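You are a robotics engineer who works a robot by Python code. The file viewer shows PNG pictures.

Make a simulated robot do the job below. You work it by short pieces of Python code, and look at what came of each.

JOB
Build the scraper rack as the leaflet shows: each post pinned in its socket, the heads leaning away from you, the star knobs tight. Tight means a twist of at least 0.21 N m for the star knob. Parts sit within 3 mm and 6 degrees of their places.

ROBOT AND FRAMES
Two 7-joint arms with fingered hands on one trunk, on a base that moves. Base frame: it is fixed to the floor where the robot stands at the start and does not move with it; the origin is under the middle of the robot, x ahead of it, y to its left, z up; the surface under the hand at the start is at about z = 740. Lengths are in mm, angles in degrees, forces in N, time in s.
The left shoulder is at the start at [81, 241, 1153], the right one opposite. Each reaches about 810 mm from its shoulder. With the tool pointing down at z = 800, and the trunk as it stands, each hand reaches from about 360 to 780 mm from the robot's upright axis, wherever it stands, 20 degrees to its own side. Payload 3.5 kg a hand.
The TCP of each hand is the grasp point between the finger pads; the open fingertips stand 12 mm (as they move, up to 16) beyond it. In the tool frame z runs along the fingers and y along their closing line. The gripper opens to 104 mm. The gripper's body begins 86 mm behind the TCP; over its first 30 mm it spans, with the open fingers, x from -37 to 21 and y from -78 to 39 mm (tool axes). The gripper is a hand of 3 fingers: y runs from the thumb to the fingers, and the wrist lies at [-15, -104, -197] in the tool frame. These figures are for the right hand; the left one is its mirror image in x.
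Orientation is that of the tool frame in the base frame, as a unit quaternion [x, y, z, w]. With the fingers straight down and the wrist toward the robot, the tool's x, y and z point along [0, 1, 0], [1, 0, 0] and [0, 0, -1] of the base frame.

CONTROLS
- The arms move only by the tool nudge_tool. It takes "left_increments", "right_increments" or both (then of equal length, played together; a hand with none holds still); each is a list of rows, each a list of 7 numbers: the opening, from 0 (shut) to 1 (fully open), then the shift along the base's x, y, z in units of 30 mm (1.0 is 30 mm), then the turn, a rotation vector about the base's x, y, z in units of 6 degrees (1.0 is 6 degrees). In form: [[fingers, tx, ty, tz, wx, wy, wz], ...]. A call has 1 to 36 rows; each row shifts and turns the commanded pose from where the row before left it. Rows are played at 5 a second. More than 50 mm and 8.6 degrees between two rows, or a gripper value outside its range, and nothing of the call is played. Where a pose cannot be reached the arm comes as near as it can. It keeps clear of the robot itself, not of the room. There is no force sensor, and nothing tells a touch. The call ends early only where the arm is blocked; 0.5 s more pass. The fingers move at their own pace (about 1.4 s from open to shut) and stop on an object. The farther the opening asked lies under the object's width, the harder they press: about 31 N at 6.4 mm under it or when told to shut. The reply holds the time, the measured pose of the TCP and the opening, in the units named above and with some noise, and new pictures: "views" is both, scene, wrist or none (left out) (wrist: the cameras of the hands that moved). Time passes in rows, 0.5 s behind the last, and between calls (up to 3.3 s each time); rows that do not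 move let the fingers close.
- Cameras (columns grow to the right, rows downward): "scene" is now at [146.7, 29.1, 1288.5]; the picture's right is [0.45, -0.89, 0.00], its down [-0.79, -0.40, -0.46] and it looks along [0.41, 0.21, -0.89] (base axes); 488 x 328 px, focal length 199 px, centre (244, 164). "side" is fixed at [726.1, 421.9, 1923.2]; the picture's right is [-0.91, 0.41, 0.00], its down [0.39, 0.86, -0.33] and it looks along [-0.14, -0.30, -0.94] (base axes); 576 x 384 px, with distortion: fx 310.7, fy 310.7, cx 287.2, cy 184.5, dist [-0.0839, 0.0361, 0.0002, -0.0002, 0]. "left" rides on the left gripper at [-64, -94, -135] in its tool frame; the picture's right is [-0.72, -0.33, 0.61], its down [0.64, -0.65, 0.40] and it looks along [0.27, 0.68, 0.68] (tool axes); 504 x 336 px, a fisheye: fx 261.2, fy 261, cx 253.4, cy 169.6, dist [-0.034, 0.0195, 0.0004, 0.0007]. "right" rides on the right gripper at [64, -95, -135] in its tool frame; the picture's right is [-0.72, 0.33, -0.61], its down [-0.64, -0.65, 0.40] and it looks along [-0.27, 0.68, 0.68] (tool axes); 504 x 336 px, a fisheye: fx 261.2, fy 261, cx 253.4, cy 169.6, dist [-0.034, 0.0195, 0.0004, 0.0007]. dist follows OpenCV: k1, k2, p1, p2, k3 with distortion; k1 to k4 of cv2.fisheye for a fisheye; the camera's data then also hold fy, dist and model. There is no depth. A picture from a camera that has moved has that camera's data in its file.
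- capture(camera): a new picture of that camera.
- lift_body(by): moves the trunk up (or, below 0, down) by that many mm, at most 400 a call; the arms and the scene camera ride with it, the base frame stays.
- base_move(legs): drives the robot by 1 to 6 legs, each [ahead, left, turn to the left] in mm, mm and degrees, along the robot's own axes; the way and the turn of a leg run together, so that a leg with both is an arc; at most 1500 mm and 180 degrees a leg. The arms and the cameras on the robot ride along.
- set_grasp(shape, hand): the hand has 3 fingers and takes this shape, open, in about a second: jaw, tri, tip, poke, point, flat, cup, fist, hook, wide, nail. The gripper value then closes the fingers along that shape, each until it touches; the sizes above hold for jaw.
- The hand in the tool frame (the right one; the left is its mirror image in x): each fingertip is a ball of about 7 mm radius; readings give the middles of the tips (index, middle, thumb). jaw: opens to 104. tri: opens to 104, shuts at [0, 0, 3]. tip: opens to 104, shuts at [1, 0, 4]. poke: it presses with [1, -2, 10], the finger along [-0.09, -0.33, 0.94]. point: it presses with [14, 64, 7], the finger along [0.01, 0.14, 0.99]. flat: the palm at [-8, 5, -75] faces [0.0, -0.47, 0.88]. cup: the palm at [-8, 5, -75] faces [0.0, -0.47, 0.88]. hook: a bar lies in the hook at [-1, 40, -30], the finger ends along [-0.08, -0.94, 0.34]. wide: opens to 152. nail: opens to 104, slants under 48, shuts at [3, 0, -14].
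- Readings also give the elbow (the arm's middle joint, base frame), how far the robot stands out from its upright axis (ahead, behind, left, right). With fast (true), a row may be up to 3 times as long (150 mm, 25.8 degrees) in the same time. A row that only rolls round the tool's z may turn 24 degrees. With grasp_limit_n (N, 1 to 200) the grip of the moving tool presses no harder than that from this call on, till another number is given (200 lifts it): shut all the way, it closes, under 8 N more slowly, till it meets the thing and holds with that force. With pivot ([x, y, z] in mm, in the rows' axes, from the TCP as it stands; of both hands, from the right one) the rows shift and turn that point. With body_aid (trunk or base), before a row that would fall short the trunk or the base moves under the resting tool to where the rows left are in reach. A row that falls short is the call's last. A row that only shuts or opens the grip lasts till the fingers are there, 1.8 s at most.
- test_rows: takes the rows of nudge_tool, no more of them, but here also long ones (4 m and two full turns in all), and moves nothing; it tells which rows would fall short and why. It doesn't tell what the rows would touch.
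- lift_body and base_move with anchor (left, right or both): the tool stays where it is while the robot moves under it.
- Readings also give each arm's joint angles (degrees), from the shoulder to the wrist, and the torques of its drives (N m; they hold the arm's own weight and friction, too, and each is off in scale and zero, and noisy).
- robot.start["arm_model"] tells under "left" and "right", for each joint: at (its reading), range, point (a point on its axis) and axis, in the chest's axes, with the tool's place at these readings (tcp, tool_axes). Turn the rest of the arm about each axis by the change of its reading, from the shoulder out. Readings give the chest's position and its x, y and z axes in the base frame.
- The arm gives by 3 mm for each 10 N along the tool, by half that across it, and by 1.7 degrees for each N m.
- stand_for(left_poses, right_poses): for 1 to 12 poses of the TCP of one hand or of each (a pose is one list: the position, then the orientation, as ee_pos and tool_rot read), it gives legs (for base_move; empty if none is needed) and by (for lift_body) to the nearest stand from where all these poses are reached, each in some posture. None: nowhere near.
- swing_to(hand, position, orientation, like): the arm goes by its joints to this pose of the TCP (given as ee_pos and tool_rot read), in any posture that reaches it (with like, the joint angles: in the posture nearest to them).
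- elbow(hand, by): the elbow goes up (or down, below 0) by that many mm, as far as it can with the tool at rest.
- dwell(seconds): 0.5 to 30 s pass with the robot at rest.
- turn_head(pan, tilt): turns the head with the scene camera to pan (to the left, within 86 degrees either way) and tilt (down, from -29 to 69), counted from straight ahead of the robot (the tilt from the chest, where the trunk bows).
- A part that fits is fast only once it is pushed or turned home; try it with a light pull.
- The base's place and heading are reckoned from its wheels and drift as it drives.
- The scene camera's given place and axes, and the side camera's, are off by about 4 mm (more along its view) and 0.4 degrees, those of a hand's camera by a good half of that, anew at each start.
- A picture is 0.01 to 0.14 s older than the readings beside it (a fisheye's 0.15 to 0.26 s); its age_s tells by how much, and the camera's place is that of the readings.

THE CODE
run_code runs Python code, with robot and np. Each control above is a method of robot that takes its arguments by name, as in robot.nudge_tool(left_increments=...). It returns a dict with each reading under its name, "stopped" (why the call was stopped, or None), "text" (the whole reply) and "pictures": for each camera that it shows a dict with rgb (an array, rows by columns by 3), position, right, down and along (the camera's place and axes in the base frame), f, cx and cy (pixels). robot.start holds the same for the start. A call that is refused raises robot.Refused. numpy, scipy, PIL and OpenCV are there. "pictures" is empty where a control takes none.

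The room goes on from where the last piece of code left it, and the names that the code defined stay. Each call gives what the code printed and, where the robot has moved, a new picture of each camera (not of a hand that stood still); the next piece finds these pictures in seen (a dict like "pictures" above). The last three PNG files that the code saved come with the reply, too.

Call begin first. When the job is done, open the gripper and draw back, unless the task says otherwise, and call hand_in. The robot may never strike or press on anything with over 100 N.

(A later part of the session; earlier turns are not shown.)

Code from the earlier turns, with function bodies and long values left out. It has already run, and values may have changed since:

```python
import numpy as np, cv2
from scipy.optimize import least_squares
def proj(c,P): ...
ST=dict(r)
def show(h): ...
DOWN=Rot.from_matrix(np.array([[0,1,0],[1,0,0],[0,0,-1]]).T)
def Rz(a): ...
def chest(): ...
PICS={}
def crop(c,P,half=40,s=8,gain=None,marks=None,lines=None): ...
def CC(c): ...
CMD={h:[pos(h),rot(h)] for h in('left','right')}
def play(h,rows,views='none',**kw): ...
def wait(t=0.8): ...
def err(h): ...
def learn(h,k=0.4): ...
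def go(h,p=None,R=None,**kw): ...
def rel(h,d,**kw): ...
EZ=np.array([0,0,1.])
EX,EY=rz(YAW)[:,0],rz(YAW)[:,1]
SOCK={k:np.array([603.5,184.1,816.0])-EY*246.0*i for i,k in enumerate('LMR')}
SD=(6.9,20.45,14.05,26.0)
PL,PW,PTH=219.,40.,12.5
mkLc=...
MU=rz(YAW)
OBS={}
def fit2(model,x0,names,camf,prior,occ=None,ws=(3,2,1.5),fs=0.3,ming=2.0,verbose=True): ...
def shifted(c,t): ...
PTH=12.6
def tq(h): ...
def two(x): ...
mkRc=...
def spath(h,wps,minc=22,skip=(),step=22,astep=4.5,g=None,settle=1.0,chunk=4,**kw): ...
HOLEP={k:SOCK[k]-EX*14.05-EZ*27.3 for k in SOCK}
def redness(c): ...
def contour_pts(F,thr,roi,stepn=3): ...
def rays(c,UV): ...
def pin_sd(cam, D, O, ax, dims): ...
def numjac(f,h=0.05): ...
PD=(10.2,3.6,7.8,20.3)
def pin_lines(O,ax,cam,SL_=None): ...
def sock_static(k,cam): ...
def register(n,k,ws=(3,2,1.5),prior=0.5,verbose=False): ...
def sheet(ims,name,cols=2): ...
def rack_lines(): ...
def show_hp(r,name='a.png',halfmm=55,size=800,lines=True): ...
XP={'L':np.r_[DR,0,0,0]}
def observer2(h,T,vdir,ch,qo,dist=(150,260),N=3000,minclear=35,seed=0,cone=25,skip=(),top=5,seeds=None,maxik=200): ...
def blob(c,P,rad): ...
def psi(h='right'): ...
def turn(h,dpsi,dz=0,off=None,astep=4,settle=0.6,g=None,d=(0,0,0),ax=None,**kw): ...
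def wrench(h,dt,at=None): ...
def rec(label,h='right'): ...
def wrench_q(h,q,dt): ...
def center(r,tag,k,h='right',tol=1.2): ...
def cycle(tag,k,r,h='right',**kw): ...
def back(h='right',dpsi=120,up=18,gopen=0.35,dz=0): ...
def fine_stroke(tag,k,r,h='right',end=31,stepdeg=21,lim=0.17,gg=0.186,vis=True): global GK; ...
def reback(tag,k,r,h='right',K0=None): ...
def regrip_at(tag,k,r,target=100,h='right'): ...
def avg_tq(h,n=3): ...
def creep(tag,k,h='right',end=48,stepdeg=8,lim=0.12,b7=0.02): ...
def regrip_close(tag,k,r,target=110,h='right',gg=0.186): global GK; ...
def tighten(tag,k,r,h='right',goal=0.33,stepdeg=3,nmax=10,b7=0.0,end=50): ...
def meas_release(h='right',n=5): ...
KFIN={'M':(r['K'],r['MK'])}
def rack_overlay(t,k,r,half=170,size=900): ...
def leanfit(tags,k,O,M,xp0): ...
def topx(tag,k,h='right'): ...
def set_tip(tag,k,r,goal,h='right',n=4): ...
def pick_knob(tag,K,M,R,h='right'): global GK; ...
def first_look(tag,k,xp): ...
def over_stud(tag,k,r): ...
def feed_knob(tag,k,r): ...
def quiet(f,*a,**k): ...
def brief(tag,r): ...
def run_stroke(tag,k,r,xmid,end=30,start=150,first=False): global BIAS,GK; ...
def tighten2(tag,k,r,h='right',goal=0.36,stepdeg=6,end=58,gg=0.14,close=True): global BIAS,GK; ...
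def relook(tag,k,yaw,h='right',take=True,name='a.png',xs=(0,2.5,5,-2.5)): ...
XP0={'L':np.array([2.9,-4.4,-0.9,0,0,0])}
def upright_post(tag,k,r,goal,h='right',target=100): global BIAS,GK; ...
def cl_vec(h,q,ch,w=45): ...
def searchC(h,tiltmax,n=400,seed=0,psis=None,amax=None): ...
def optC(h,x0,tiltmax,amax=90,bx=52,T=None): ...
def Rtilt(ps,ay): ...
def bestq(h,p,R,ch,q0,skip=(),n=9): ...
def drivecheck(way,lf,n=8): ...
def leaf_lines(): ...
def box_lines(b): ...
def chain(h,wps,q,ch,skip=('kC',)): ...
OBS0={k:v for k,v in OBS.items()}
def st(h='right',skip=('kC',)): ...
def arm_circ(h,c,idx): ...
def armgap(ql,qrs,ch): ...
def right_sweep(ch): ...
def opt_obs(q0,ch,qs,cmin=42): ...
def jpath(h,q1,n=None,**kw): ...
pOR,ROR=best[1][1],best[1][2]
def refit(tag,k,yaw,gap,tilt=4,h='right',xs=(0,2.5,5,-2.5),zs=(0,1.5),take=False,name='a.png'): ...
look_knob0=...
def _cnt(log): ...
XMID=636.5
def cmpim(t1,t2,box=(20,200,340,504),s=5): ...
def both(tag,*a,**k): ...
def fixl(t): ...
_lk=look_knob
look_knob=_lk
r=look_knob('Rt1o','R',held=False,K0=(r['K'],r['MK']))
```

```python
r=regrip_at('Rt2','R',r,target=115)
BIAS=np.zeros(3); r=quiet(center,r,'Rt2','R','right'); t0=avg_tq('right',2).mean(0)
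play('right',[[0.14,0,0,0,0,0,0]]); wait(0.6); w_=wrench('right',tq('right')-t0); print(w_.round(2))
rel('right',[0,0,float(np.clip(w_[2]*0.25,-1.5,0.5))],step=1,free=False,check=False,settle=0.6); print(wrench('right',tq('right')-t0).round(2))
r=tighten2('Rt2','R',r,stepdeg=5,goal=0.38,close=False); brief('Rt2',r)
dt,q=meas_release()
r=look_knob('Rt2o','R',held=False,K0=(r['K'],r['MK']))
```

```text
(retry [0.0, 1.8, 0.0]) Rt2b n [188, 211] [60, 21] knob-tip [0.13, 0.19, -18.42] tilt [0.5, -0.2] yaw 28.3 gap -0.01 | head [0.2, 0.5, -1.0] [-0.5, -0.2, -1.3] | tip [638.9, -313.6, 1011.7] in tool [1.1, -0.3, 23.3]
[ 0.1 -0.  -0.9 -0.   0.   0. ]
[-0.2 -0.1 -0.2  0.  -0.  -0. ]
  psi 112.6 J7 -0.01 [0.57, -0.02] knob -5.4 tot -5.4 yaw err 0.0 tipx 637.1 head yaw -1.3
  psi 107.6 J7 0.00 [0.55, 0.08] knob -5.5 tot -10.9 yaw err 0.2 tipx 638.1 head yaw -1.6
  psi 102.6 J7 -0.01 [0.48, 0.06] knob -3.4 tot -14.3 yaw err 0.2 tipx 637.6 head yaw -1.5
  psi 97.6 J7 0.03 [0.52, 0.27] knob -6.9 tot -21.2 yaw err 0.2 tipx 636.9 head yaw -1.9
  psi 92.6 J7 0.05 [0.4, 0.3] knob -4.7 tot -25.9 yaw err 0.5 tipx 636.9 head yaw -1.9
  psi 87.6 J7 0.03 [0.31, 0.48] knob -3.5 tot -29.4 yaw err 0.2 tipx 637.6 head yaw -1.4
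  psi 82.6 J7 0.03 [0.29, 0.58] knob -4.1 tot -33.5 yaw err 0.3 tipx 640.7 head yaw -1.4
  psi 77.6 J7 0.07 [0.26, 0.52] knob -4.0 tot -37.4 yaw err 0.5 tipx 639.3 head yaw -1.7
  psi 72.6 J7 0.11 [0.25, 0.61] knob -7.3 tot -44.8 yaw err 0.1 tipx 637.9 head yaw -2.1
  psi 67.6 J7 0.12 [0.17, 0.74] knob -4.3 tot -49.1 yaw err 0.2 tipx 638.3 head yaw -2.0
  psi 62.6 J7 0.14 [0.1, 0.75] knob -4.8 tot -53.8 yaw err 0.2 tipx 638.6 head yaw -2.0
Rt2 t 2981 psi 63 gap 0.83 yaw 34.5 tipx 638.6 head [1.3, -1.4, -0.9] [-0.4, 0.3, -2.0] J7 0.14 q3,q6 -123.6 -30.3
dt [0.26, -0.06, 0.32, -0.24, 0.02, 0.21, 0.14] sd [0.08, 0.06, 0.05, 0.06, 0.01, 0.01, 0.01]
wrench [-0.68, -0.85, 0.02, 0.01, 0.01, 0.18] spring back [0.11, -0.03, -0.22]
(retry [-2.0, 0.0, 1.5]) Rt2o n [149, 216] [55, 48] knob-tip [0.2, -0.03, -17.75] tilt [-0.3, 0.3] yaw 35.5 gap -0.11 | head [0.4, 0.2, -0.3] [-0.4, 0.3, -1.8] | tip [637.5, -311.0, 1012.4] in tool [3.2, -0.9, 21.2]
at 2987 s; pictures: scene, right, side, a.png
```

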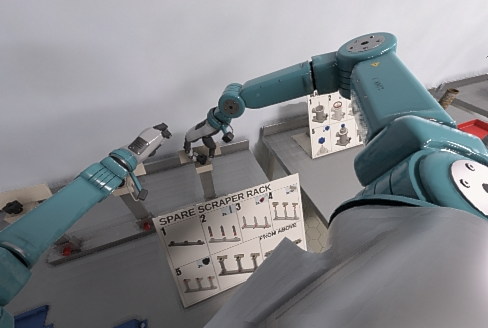

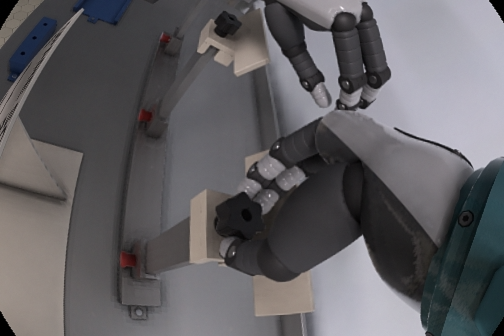

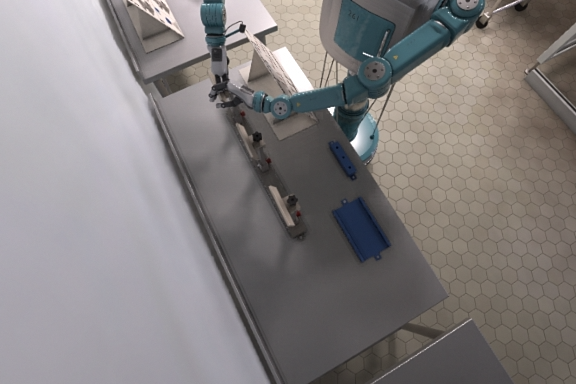

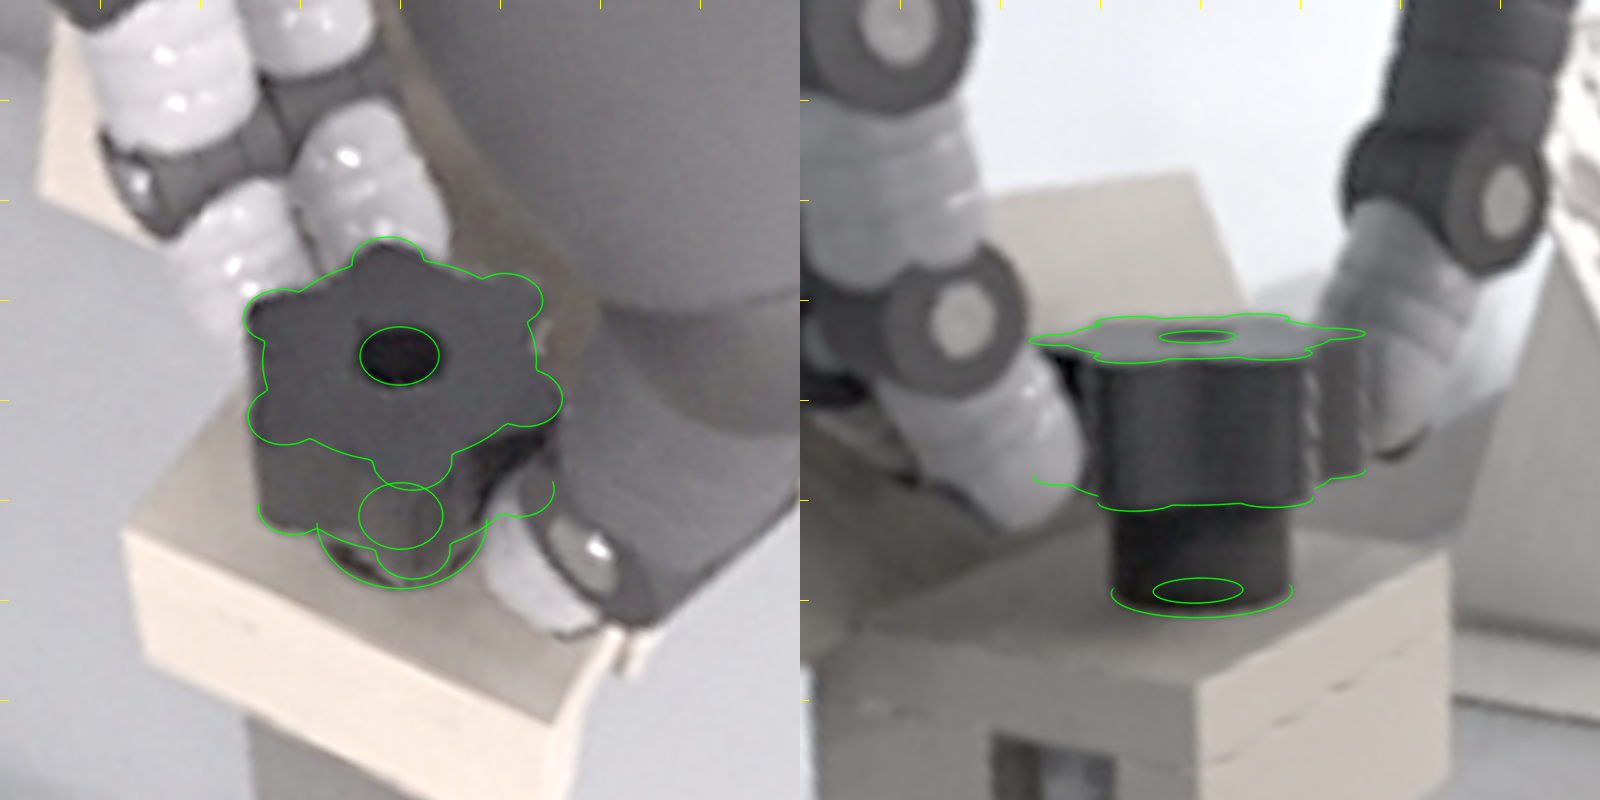

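```python
r=regrip_at('Rt3','R',r,target=118)
BIAS=np.zeros(3); r=quiet(center,r,'Rt3','R','right'); t0=avg_tq('right',2).mean(0)
play('right',[[0.14,0,0,0,0,0,0]]); wait(0.6); w_=wrench('right',tq('right')-t0); print(w_.round(2))
rel('right',[0,0,float(np.clip(w_[2]*0.25,-1.5,0.5))],step=1,free=False,check=False,settle=0.6); print(wrench('right',tq('right')-t0).round(2))
r=tighten2('Rt3','R',r,stepdeg=5,goal=0.37,close=False); brief('Rt3',r)
dt,q=meas_release()
r=look_knob('Rt3o','R',held=False,K0=(r['K'],r['MK']))
```

```text
path err [ 0.4  3.4 -1.6] [-0.1 -0.  -0. ]
(retry [0.0, 0.0, 1.5]) Rt3b n [196, 216] [57, 14] knob-tip [0.23, 0.14, -20.46] tilt [-0.2, -1.2] yaw 36.3 gap -0.08 | head [0.3, 0.2, -3.0] [-0.5, -0.0, -1.8] | tip [638.2, -312.8, 1013.2] in tool [2.5, -0.7, 21.4]
[-0.2 -0.1 -1.9  0.1  0.   0. ]
[-0.4  0.6 -3.2 -0.   0.1  0. ]
  psi 120.5 J7 0.05 [0.45, -0.13] knob -0.6 tot -0.6 yaw err 0.1 tipx 637.4 head yaw -1.5
  psi 115.5 J7 0.12 [0.46, 0.15] knob -4.4 tot -5.0 yaw err 0.1 tipx 637.7 head yaw -1.9
  psi 110.5 J7 0.17 [0.74, 0.24] knob -7.8 tot -12.9 yaw err 0.5 tipx 636.1 head yaw -2.1
  psi 105.5 J7 0.16 [0.46, 0.38] knob -4.8 tot -17.6 yaw err 0.6 tipx 636.7 head yaw -2.2
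  psi 100.5 J7 0.15 [0.4, 0.5] knob -3.1 tot -20.7 yaw err 0.6 tipx 637.2 head yaw -2.2
  psi 95.5 J7 0.19 [0.42, 0.54] knob -4.5 tot -25.2 yaw err 0.7 tipx 636.7 head yaw -2.3
  psi 90.5 J7 0.22 [0.23, 0.64] knob -6.4 tot -31.6 yaw err 0.3 tipx 637.1 head yaw -2.1
  psi 85.5 J7 0.25 [0.34, 0.74] knob -4.8 tot -36.4 yaw err 0.4 tipx 637.5 head yaw -2.0
  psi 80.5 J7 0.21 [0.28, 0.83] knob -0.4 tot -36.8 yaw err 0.4 tipx 637.1 head yaw -2.1
  psi 75.5 J7 0.28 [0.18, 0.84] knob -4.9 tot -41.6 yaw err 0.6 tipx 637.9 head yaw -2.0
  psi 70.5 J7 0.31 [0.12, 0.7] knob -6.8 tot -48.4 yaw err 0.6 tipx 636.9 head yaw -2.5
  psi 65.5 J7 0.34 [0.09, 0.82] knob -4.1 tot -52.5 yaw err 0.7 tipx 637.2 head yaw -2.7
  psi 60.5 J7 0.33 [-0.05, 0.85] knob -3.4 tot -55.9 yaw err 0.5 tipx 637.3 head yaw -2.6
Rt3 t 3025 psi 61 gap -0.17 yaw 40.3 tipx 637.3 head [-0.0, 0.1, -1.7] [-0.1, 0.1, -2.6] J7 0.31 q3,q6 -123.0 -30.9
dt [0.8, 0.17, 0.72, -0.85, -0.05, 0.33, 0.31] sd [0.05, 0.05, 0.07, 0.06, 0.01, 0.02, 0.01]
wrench [-1.74, -1.05, -0.52, 0.05, 0.03, 0.44] spring back [0.2, -0.17, -0.58]
Rt3o n [139, 215] [60, 48] knob-tip [-0.3, 0.21, -19.14] tilt [-0.3, 0.1] yaw 40.8 gap -0.07 | head [-0.0, 0.2, -1.7] [-0.4, 0.0, -2.4] | tip [637.4, -312.3, 1012.5] in tool [3.7, -2.3, 23.1]
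at 3031 s; pictures: scene, side, a.png
```

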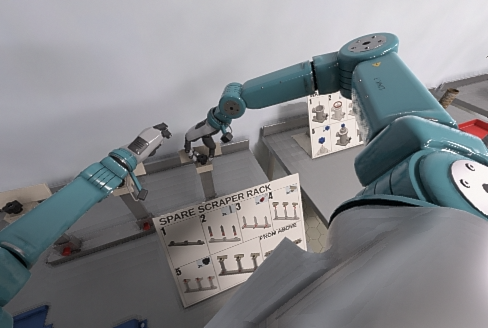

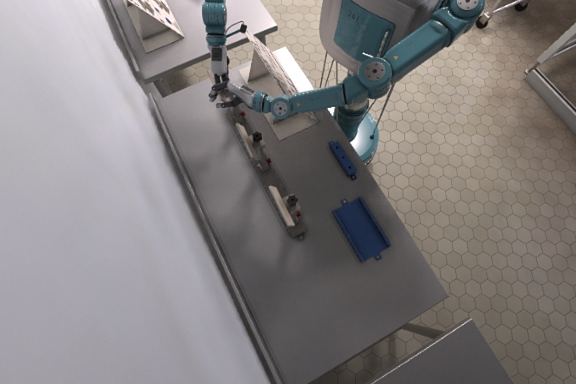

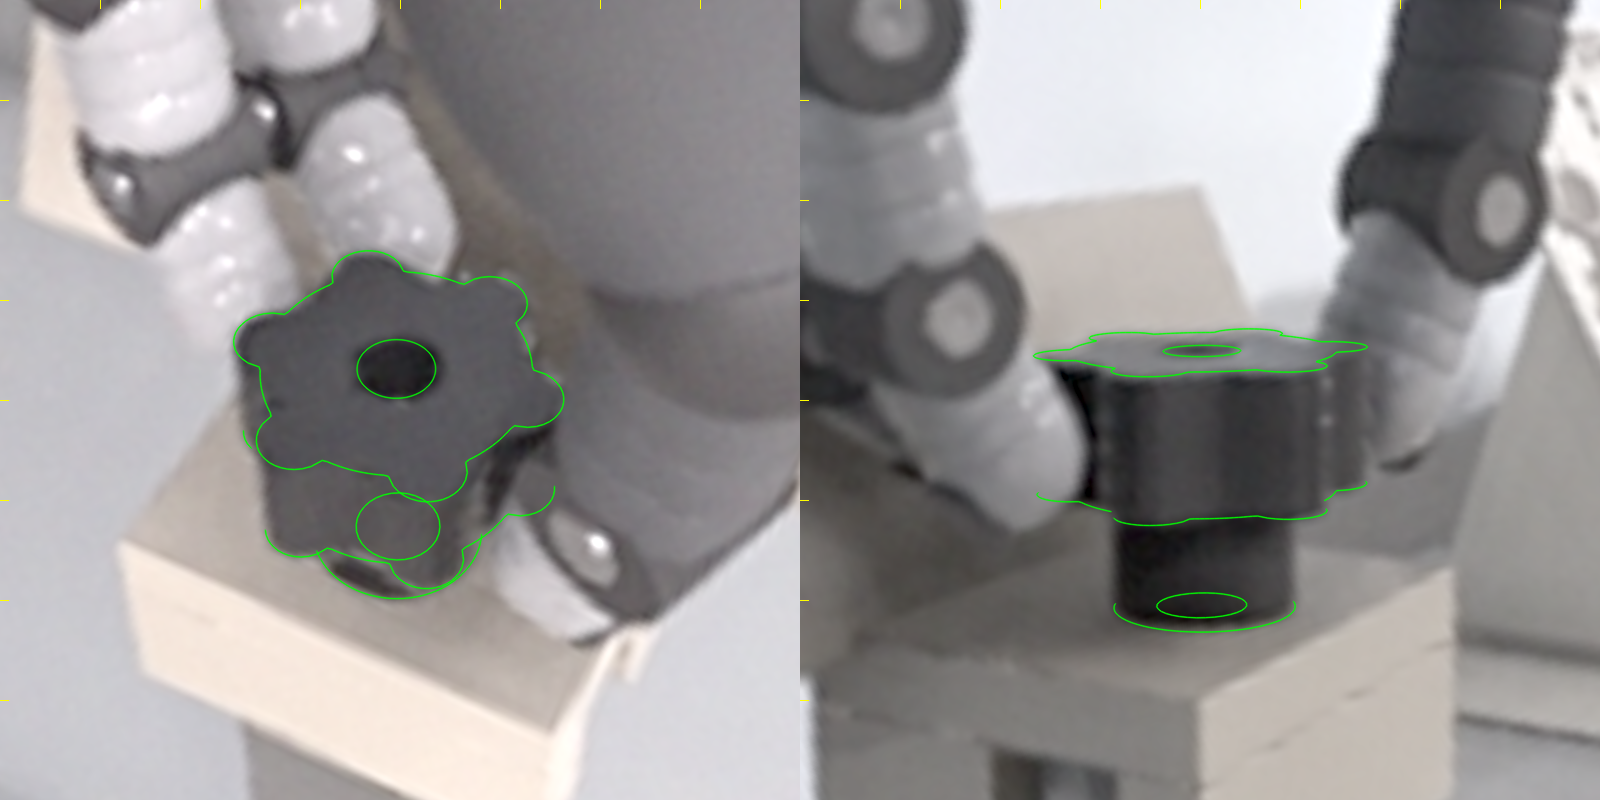

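```python
yawK=r['yaw']
play('right',[[0.35,0,0,0,0,0,0]]*2); wait(0.5)
go('right',CMD['right'][0]+[0,0,27],step=5,free=False,check=False)
turn('right',100-psi(),astep=6); learn('right')
look_knob=look_knob0
XP0['R']=np.array([1.3,-7.4,-1,0,0,0])
r=refit('Ru0','R',yawK,0,tilt=0,zs=(0,1),xs=(1,2.5,4),take=True); show_hp(r,'b.png',halfmm=110)
```

```text
path err [2.5 3.4 0.5] [-0.2 -0.2 -0.1]
Ru0 n [156, 203] [60, 75] knob-tip [0.04, -0.21, -18.22] tilt [-0.1, -0.0] yaw 41.4 gap -0.22 | head [0.2, -0.1, -0.6] [-0.3, -0.1, -2.1] | tip [637.6, -314.3, 1011.0] in tool [5.4, -3.9, 49.6]
xp [ 0.5 -7.4 -1.  -0.7  3.6 -0.1] cams [0.0, -1.2, -0.7, -0.2, 0.0, 0.0, 0.1, 0.7, 0.3, -0.0, 0.0, 0.0]
at 3037 s; pictures: scene, right, side, a.png, b.png
```

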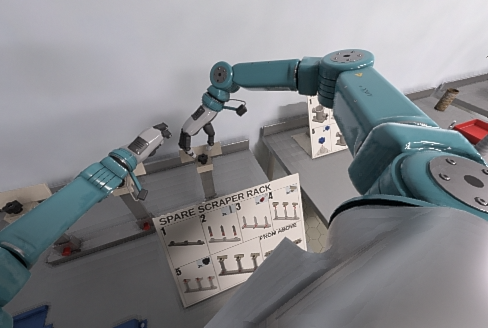

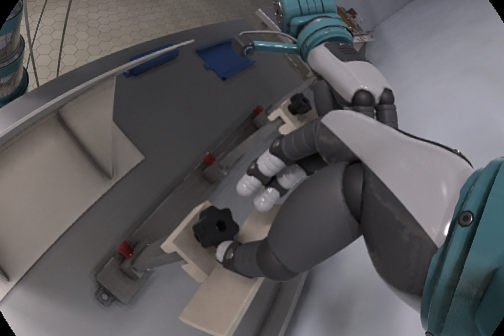

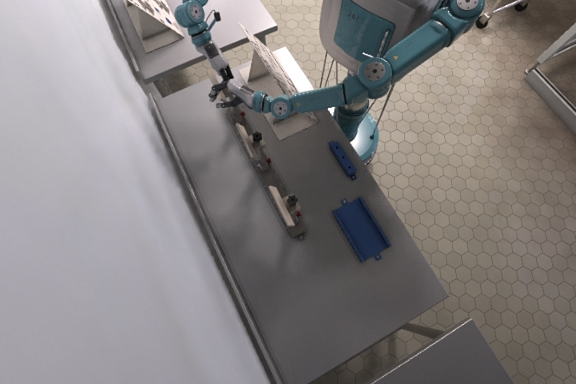

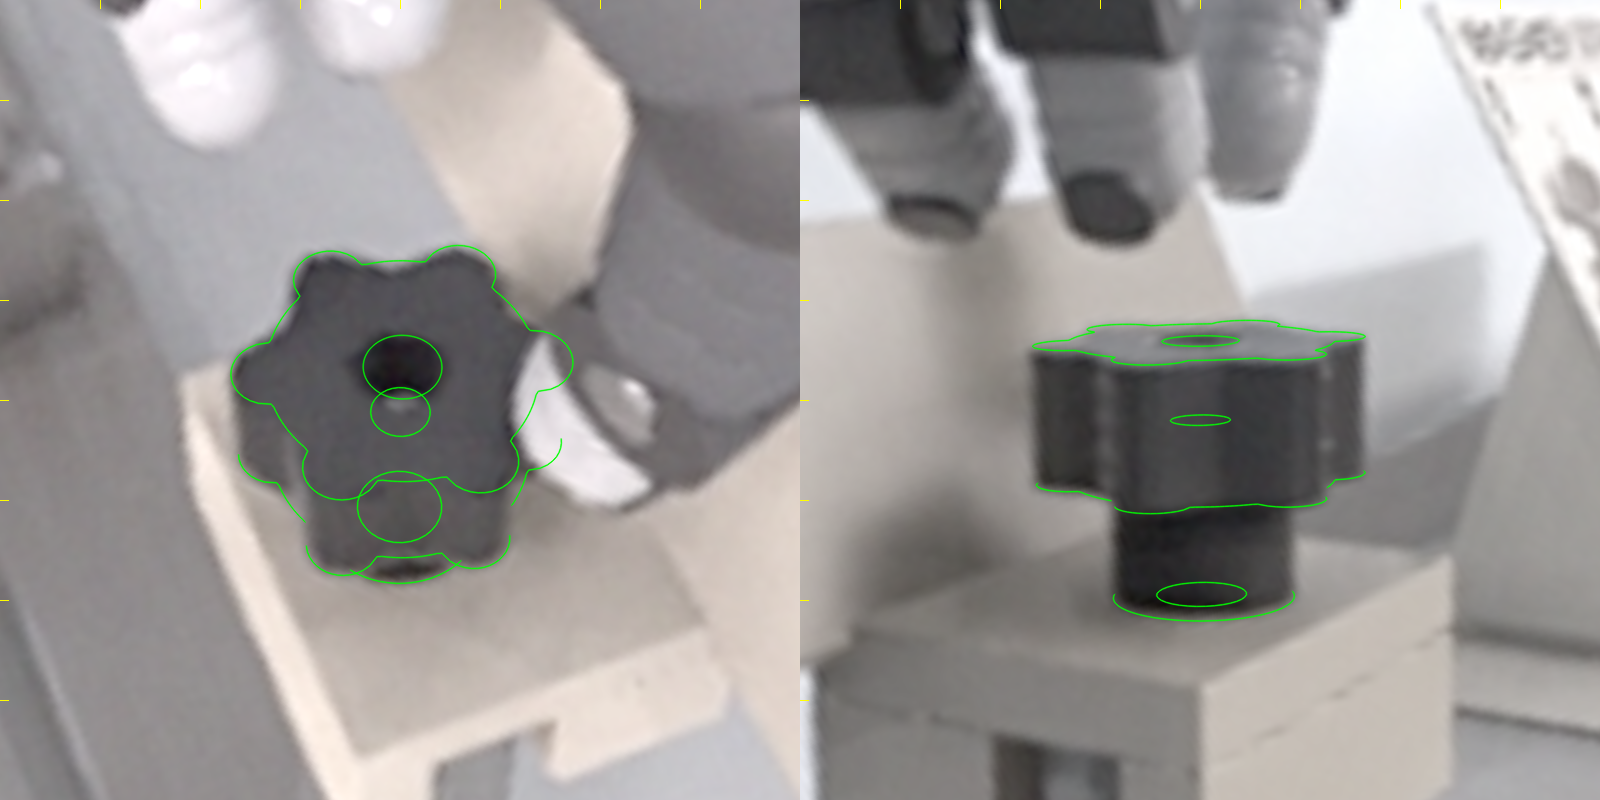

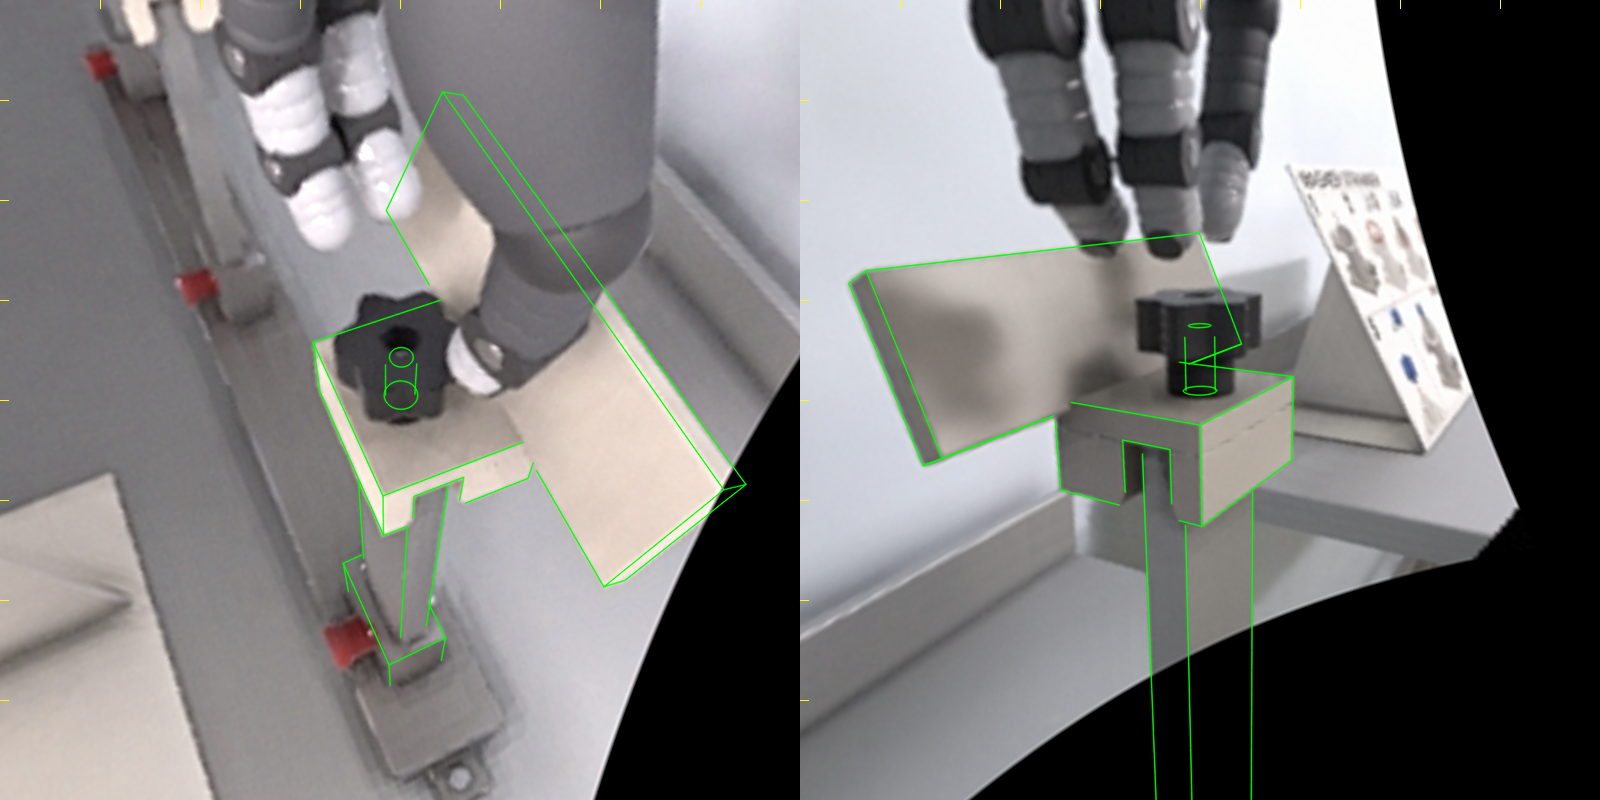

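```python
for i in range(3): wait(0.5); learn('right')
print(err('right'))
look_knob=_lk
r=upright_post('Ru','R',r,(634.0,-314.4),target=105); brief('Ru',r)
```

```text
(array([0.3, 0.4, 0. ]), array([ 0., -0., -0.]))
   >> [ 638.8 -314.4 1011. ] [0.06, 0.42, 0.31, -0.06, 0.03, 0.04]
   >> [ 635.7 -315.5 1012.5] [-0.02, 0.55, -0.11, -0.0, 0.01, -0.01]
   >> [ 635.3 -316.4 1011.8] [0.08, -0.2, -0.26, -0.02, 0.01, 0.01]
   >> [ 634.7 -315.6 1011.8] [0.36, -0.03, 0.17, -0.07, -0.01, 0.01]
   >> [ 634.2 -313.9 1011.7] [0.87, -0.45, 0.3, -0.04, 0.04, 0.03]
Ruo n [191, 192] [55, 15] knob-tip [-0.14, 0.87, -18.92] tilt [0.2, -0.6] yaw 42.8 gap -0.06 | head [0.0, 0.9, -1.5] [-0.8, -0.3, -1.4] | tip [635.1, -314.6, 1011.8] in tool [-1.2, -2.9, 21.8]
Ruf n [168, 213] [58, 72] knob-tip [-0.05, 0.39, -18.48] tilt [-0.1, -0.1] yaw 43.4 gap -0.23 | head [-0.0, 0.7, -0.9] [-0.5, -0.3, -1.4] | tip [635.3, -314.6, 1011.0] in tool [-0.3, -2.8, 51.0]
xp [ 1.2 -7.4 -1.   0.   0.9 -0.2]
Ru t 3062 psi 131 gap -0.23 yaw 43.4 tipx 635.3 head [-0.0, 0.7, -0.9] [-0.5, -0.3, -1.4] J7 0.00 q3,q6 -100.2 -81.7
at 3062 s; pictures: scene, right, side, a.png
```

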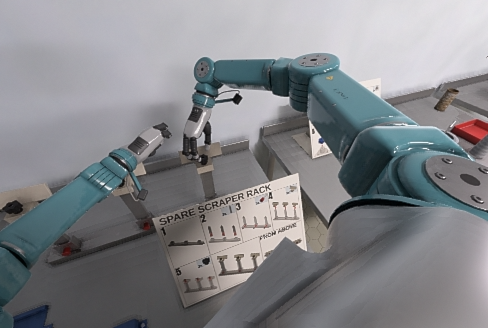

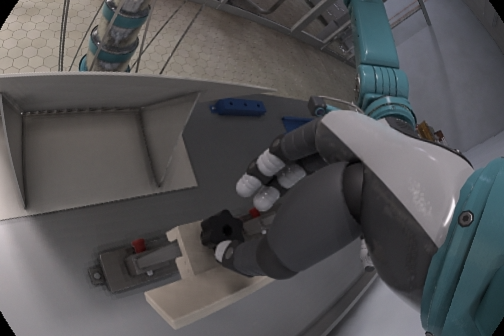

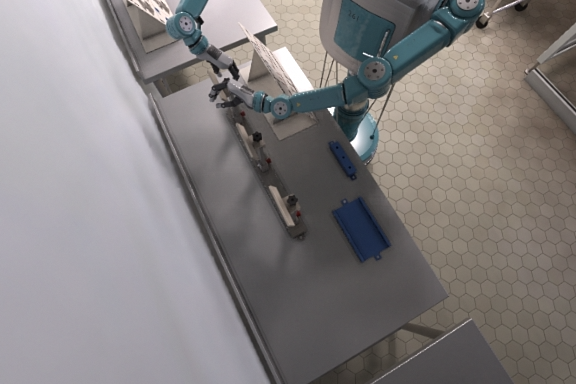

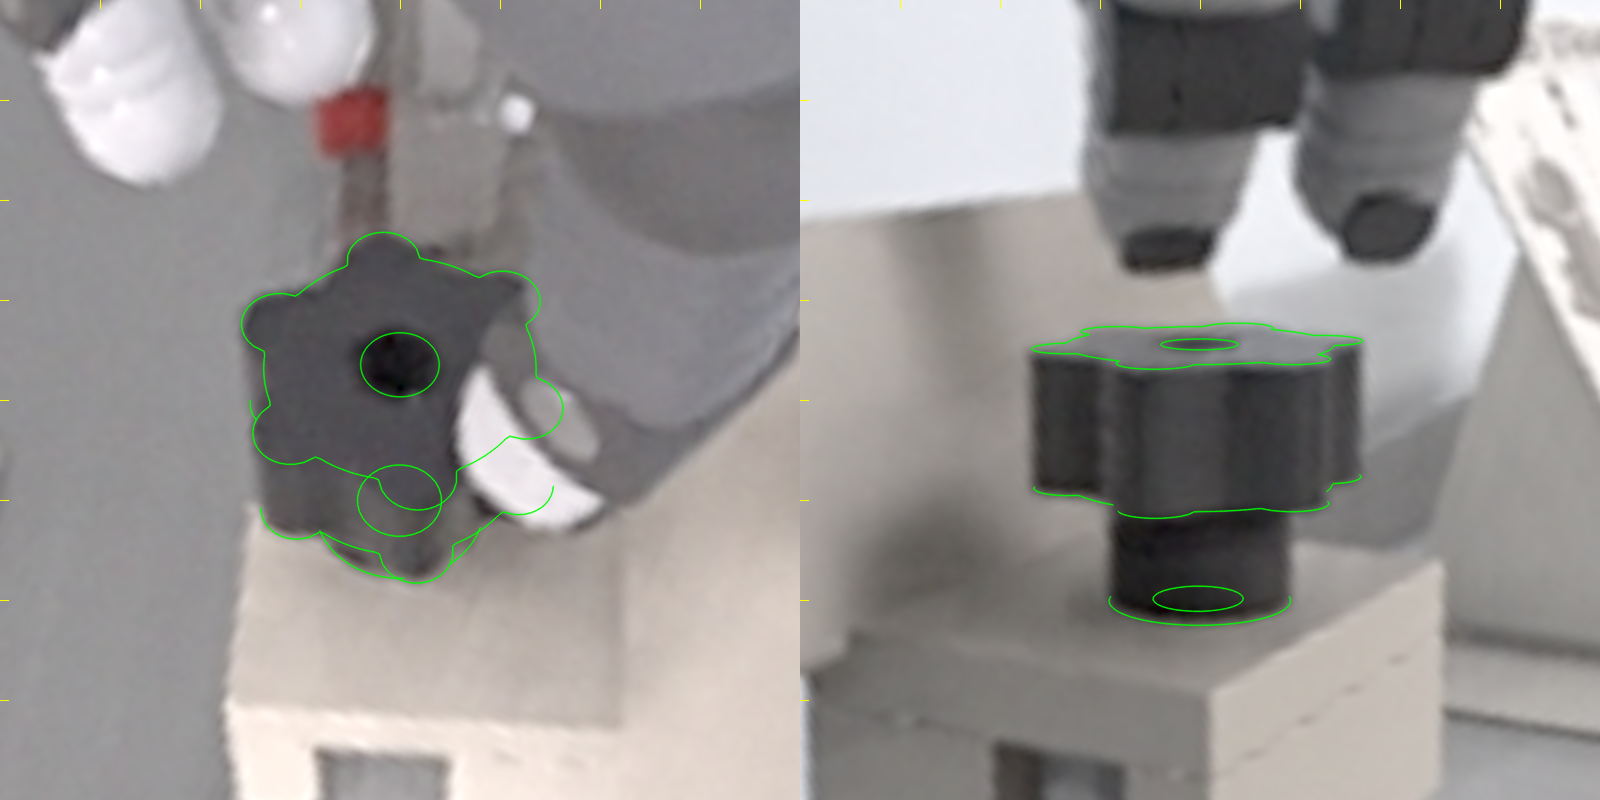

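```python
KFIN['R']=(r['K'].copy(),r['MK'].copy())
wait(15); both('Rw')
sheet([cmpim('Rufl','Rwl'),cmpim('R0l','Rwl')],'a.png',2)
fn=[k for k,v in globals().items() if callable(v) and 'pin' in k.lower()]; print(fn)
print(PD,SD,HOLEP)
```

```text
['pin_pickR', 'pin_insR', 'pin_sd', 'pin_tcp', 'pin_lines', 'pin_world', 'pin_tool', 'pinE', 'look_pin', 'pin_depth', 'pin_pose', 'grasp_pin', 'pinpose_nom', 'pinview']
(10.2, 3.6, 7.8, 20.3) (6.9, 20.45, 14.05, 26.0) {'L': array([589.5, 183.3, 788.7]), 'M': array([604.3, -62.3, 788.7]), 'R': array([ 619.1, -307.9,  788.7])}
at 3077 s; pictures: scene, side, a.png
```

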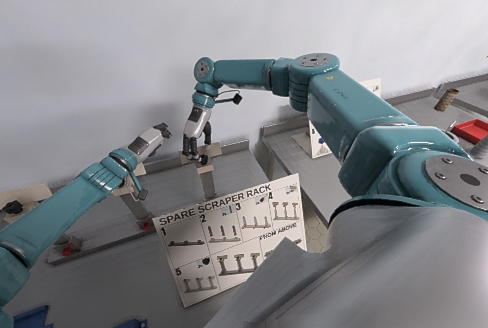

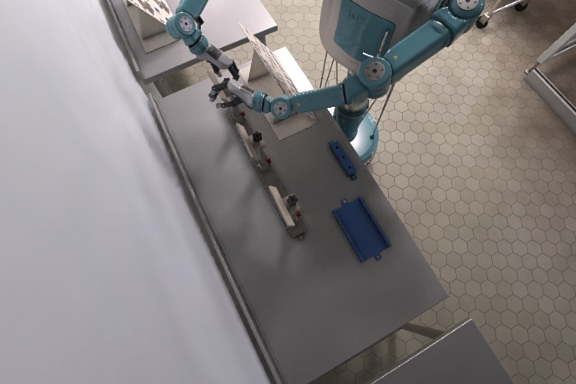

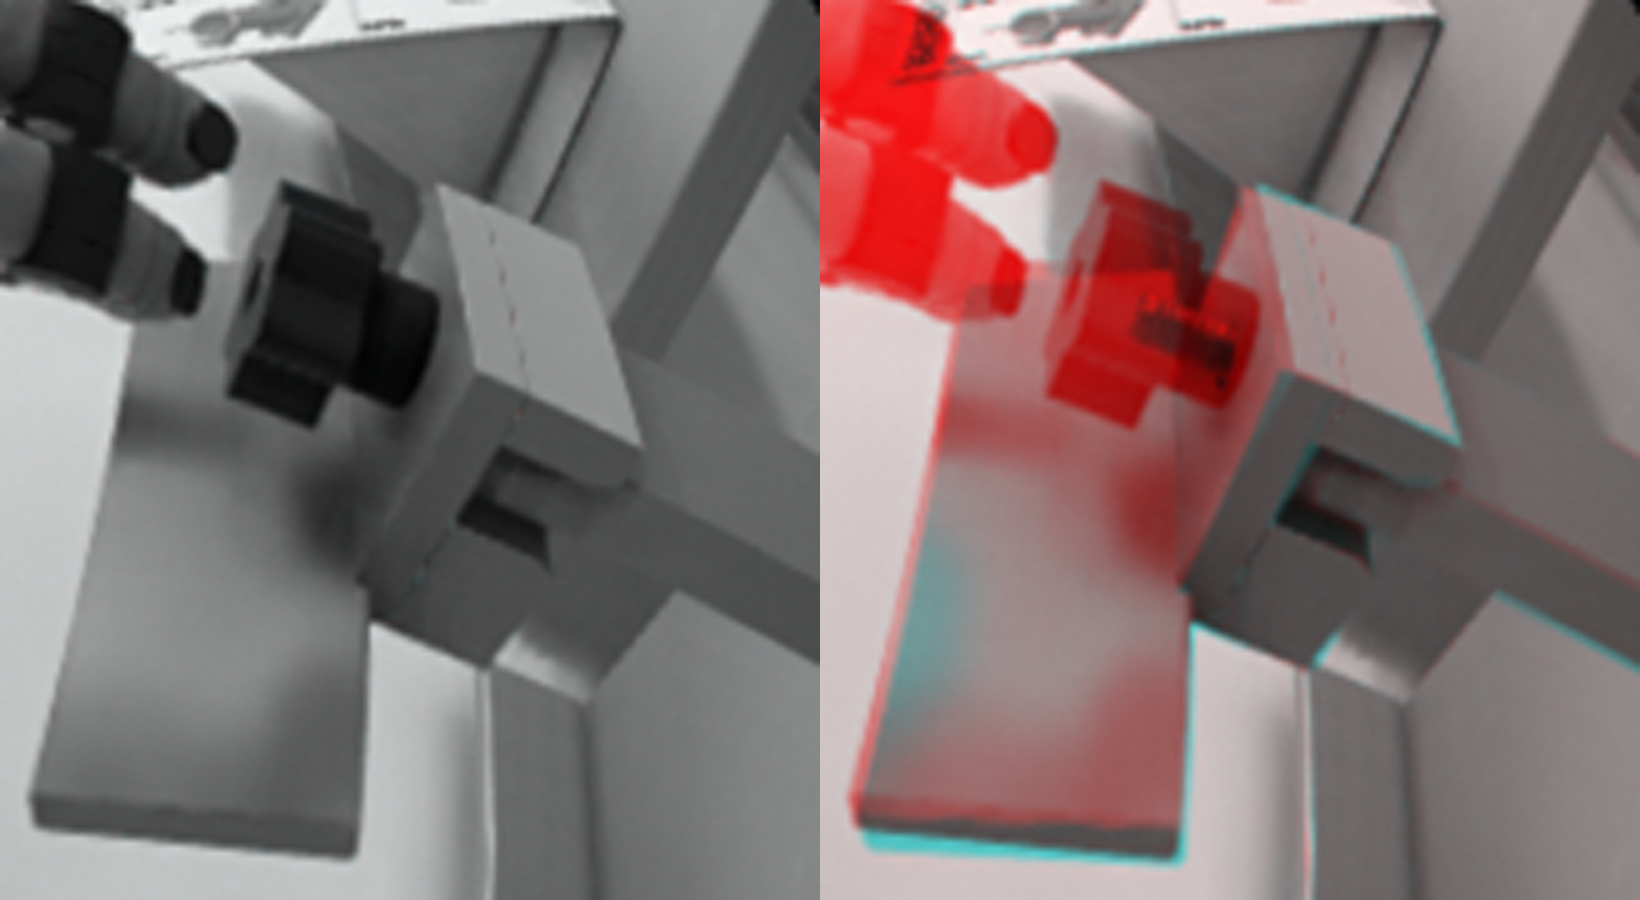

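```python
LFIX=None; look_knob=look_knob0
go('right',CMD['right'][0]+[0,0,50],step=10)
spath('right',[(CMD['right'][0]+[-10,-70,20],Rz(110)*DOWN)],minc=30,step=15)
spath('left',[(pOR+[-15,10,80],ROR),(pOR+[-170,110,130],ROR)],minc=30,step=15); show('left')
for k in ('headR','postR','sockR','rail','headM','postM','sockM','pinR','pinM','headL','postL','sockL','pinL'):
    c_,M_,h_=OBS0[k]; OBS[k]=(c_+np.array([1,-7,0]),M_,h_)
PR=HOLEP['R']+[1,-7,0]
res=observer2('right',PR,[0.15,0.8,-0.55],chest(),np.array(ST['left_joint angles']),dist=(170,280),cone=16,N=5000,maxik=60,minclear=40,seeds=[ST['right_joint angles'],[90,70,-100,100,60,-30,30]])
```

```text
right clear {'headR': 54, 'postR': 77, 'arm': 86} q [104.2, 64.2, -100.7, 81.2, 129.4, -76.1, -72.0]
left clear {'headM': 77, 'leaf': 80, 'headR': 83} q [78.2, 37.4, -79.5, 109.3, 33.6, -7.6, 13.9]
left pos [ 529.3  -99.1 1199.7] w 9.8 x [0.541, 0.668, 0.511] y [0.219, -0.698, 0.681] z [0.812, -0.256, -0.524] 
   q [78.2, 37.4, -79.5, 109.3, 33.6, -7.6, 13.9] tq [12.12, -0.12, 6.53, 0.75, 0.07, 0.78, 0.03] elb [137.3, 209.5, 1225.9] t 3089.0
358 3
48 [ 713.2 -401.4  814.7] {'d': 208, 'ang': 2, 'v': [0.16, 0.8, -0.58], 'uv': array([127.,  91.]), 'cl': {'leaf': 43, 'headR': 44, 'table': 57}, 'q': array([  76.,   47., -139.,   54.,   57.,   31.,   32.]), 'z': [0.24, 0.18, -0.96]}
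55 [ 698.1 -409.6  824.9] {'d': 224, 'ang': 4, 'v': [0.21, 0.78, -0.58], 'uv': array([137., 103.]), 'cl': {'headR': 40, 'leaf': 43, 'postR': 58}, 'q': array([  79.,   51., -139.,   62.,   59.,   29.,   26.]), 'z': [0.24, 0.19, -0.95]}
55 [ 696.9 -417.4  801.1] {'d': 219, 'ang': 4, 'v': [0.15, 0.78, -0.61], 'uv': array([128., 104.]), 'cl': {'leaf': 41, 'table': 45, 'rail': 57}, 'q': array([  73.,   46., -138.,   48.,   43.,   33.,   61.]), 'z': [0.02, 0.21, -0.98]}
at 3089 s; pictures: scene, right, left, side
```

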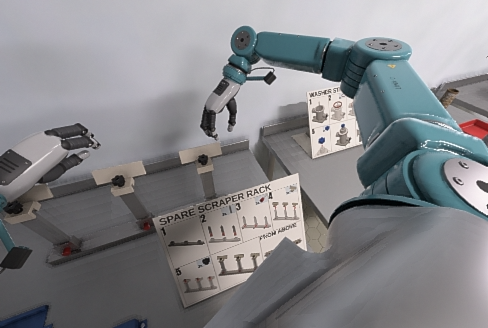

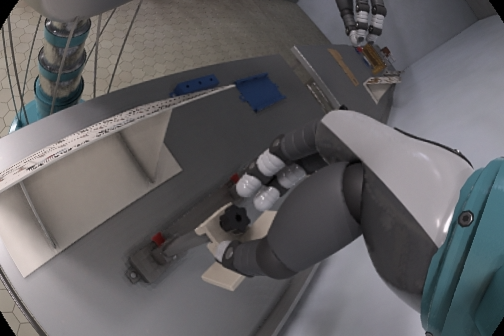

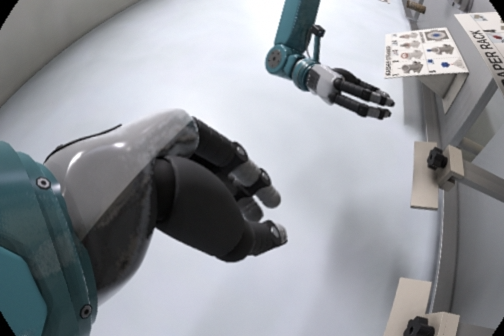

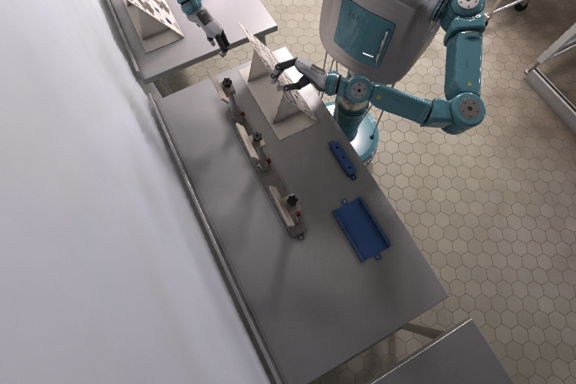

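```python
def pin_check(t,k,sh0=None,half=22,s=18):
    c=PICS[t]; m0=c.get('mask'); own=(mkRc if t.endswith('r') else mkLc)
    red=cv2.dilate((redness(c)>0.25).astype(np.uint8),np.ones((5,5),np.uint8))>0; c['mask']=(own>0)|red
    sh=register(t,k); c['mask']=m0; cs=shifted(CC(c),sh); O0=HOLEP[k]-EX*PD[3]
    uv=proj(cs,O0+EX*10)[0]; cp=contour_pts(redness(c),0.35,[uv[0]-25,uv[1]-25,uv[0]+25,uv[1]+25]); D=rays(cs,cp)
    def res(x): return np.r_[pin_sd(cs['position'],D,O0+MU@x[:3],EX,PD)-x[3],x[1:3]*1.0,x[3]*1.0]
    s_=least_squares(res,np.zeros(4),jac=numjac(res),loss='soft_l1',f_scale=0.4); x=s_.x
    print(t,k,'dist',round(np.linalg.norm(cs['position']-O0)),'shift',np.round(sh,1),'pin offset',x.round(2),len(cp))
    L=pin_lines(O0+MU@x[:3],EX,cs['position'])+[l for l in rack_lines() if np.linalg.norm(np.mean(l,0)[:2]-SOCK[k][:2])<100 and len(l)<8]
    return [crop(cs,HOLEP[k]+EX*5,half=half,s=s),crop(cs,HOLEP[k]+EX*5,half=half,s=s,lines=L)]
ims=pin_check('Rwr','R'); sheet(ims,'a.png',2)
```

```text
Rwr R dist 409 shift [-1.6  2.2 -0. ] pin offset [-1.3 -3.9 -0.2 -0.4] 55
crop origin 123 234 s 18
crop origin 123 234 s 18
at 3089 s; pictures: a.png
```

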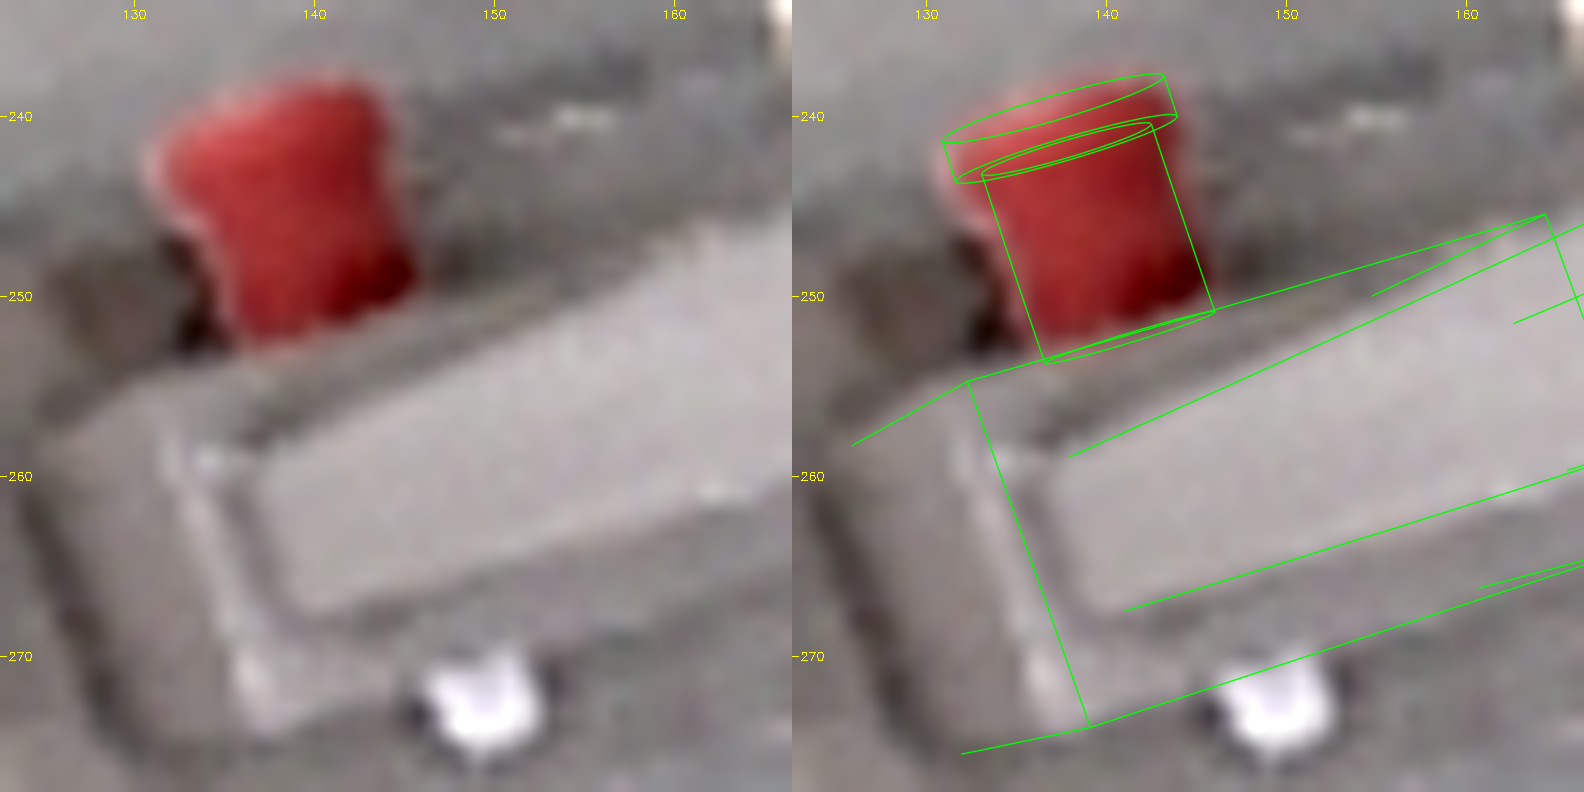

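```python
def register2(n,k,x0,ws=(3,2,1.5),prior=0.2):
    c=CC(PICS[n]); C=SOCK[k]; x0=np.array(x0,float)
    x,sd_=fit2(lambda x,n:sock_static(k,c['position']),np.zeros(3),[n],lambda x,n:shifted(c,x+x0),lambda x:x*[prior,prior,0.7],lambda x,n:[(C-EZ*25,MU,(SD[2],SD[3],25)),(C+EZ*60,MU,(PTH/2,PW/2,110))],ws,verbose=False)
    return x+x0
def pin_check(t,k,x0,half=22,s=13):
    c=PICS[t]; m0=c.get('mask'); own=(mkRc if t.endswith('r') else mkLc)
    red=cv2.dilate((redness(c)>0.25).astype(np.uint8),np.ones((5,5),np.uint8))>0; c['mask']=(own>0)|red
    sh=register2(t,k,x0); c['mask']=m0; cs=shifted(CC(c),sh); O0=HOLEP[k]-EX*PD[3]
    uv=proj(cs,O0+EX*10)[0]; cp=contour_pts(redness(c),0.35,[uv[0]-25,uv[1]-25,uv[0]+25,uv[1]+25]); D=rays(cs,cp)
    def res(x): return np.r_[pin_sd(cs['position'],D,O0+MU@x[:3],EX,PD)-x[3],x[1:3]*1.0,x[3]*1.0]
    s_=least_squares(res,np.zeros(4),jac=numjac(res),loss='soft_l1',f_scale=0.4); x=s_.x
    print(t,k,'dist',round(np.linalg.norm(cs['position']-O0)),'shift',np.round(sh,1),'pin offset',x.round(2),len(cp))
    L=pin_lines(O0+MU@x[:3],EX,cs['position'])+[l for l in rack_lines() if np.linalg.norm(np.mean(l,0)[:2]-SOCK[k][:2])<100 and len(l)<8]
    return [quiet(crop,cs,HOLEP[k]+EX*5,half=half,s=s),quiet(crop,cs,HOLEP[k]+EX*5,half=half,s=s,lines=L)]
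ims=[pin_check(t,'R',[-1,7,0]) for t in ('Rwr','Ru0r','Rt3or')]
sheet([i[0] for i in ims]+[i[1] for i in ims],'a.png',3)
```

```text
Rwr R dist 408 shift [-1.9  5.6 -0.1] pin offset [-1.4 -0.5 -0.1 -0.4] 55
Ru0r R dist 382 shift [-1.2  5.7 -0.1] pin offset [-0.7 -0.5 -0.2 -0.3] 59
Rt3or R dist 370 shift [-2.3  5.7  0.3] pin offset [ 0.1 -0.9 -0.1  0. ] 69
at 3089 s; pictures: a.png
```

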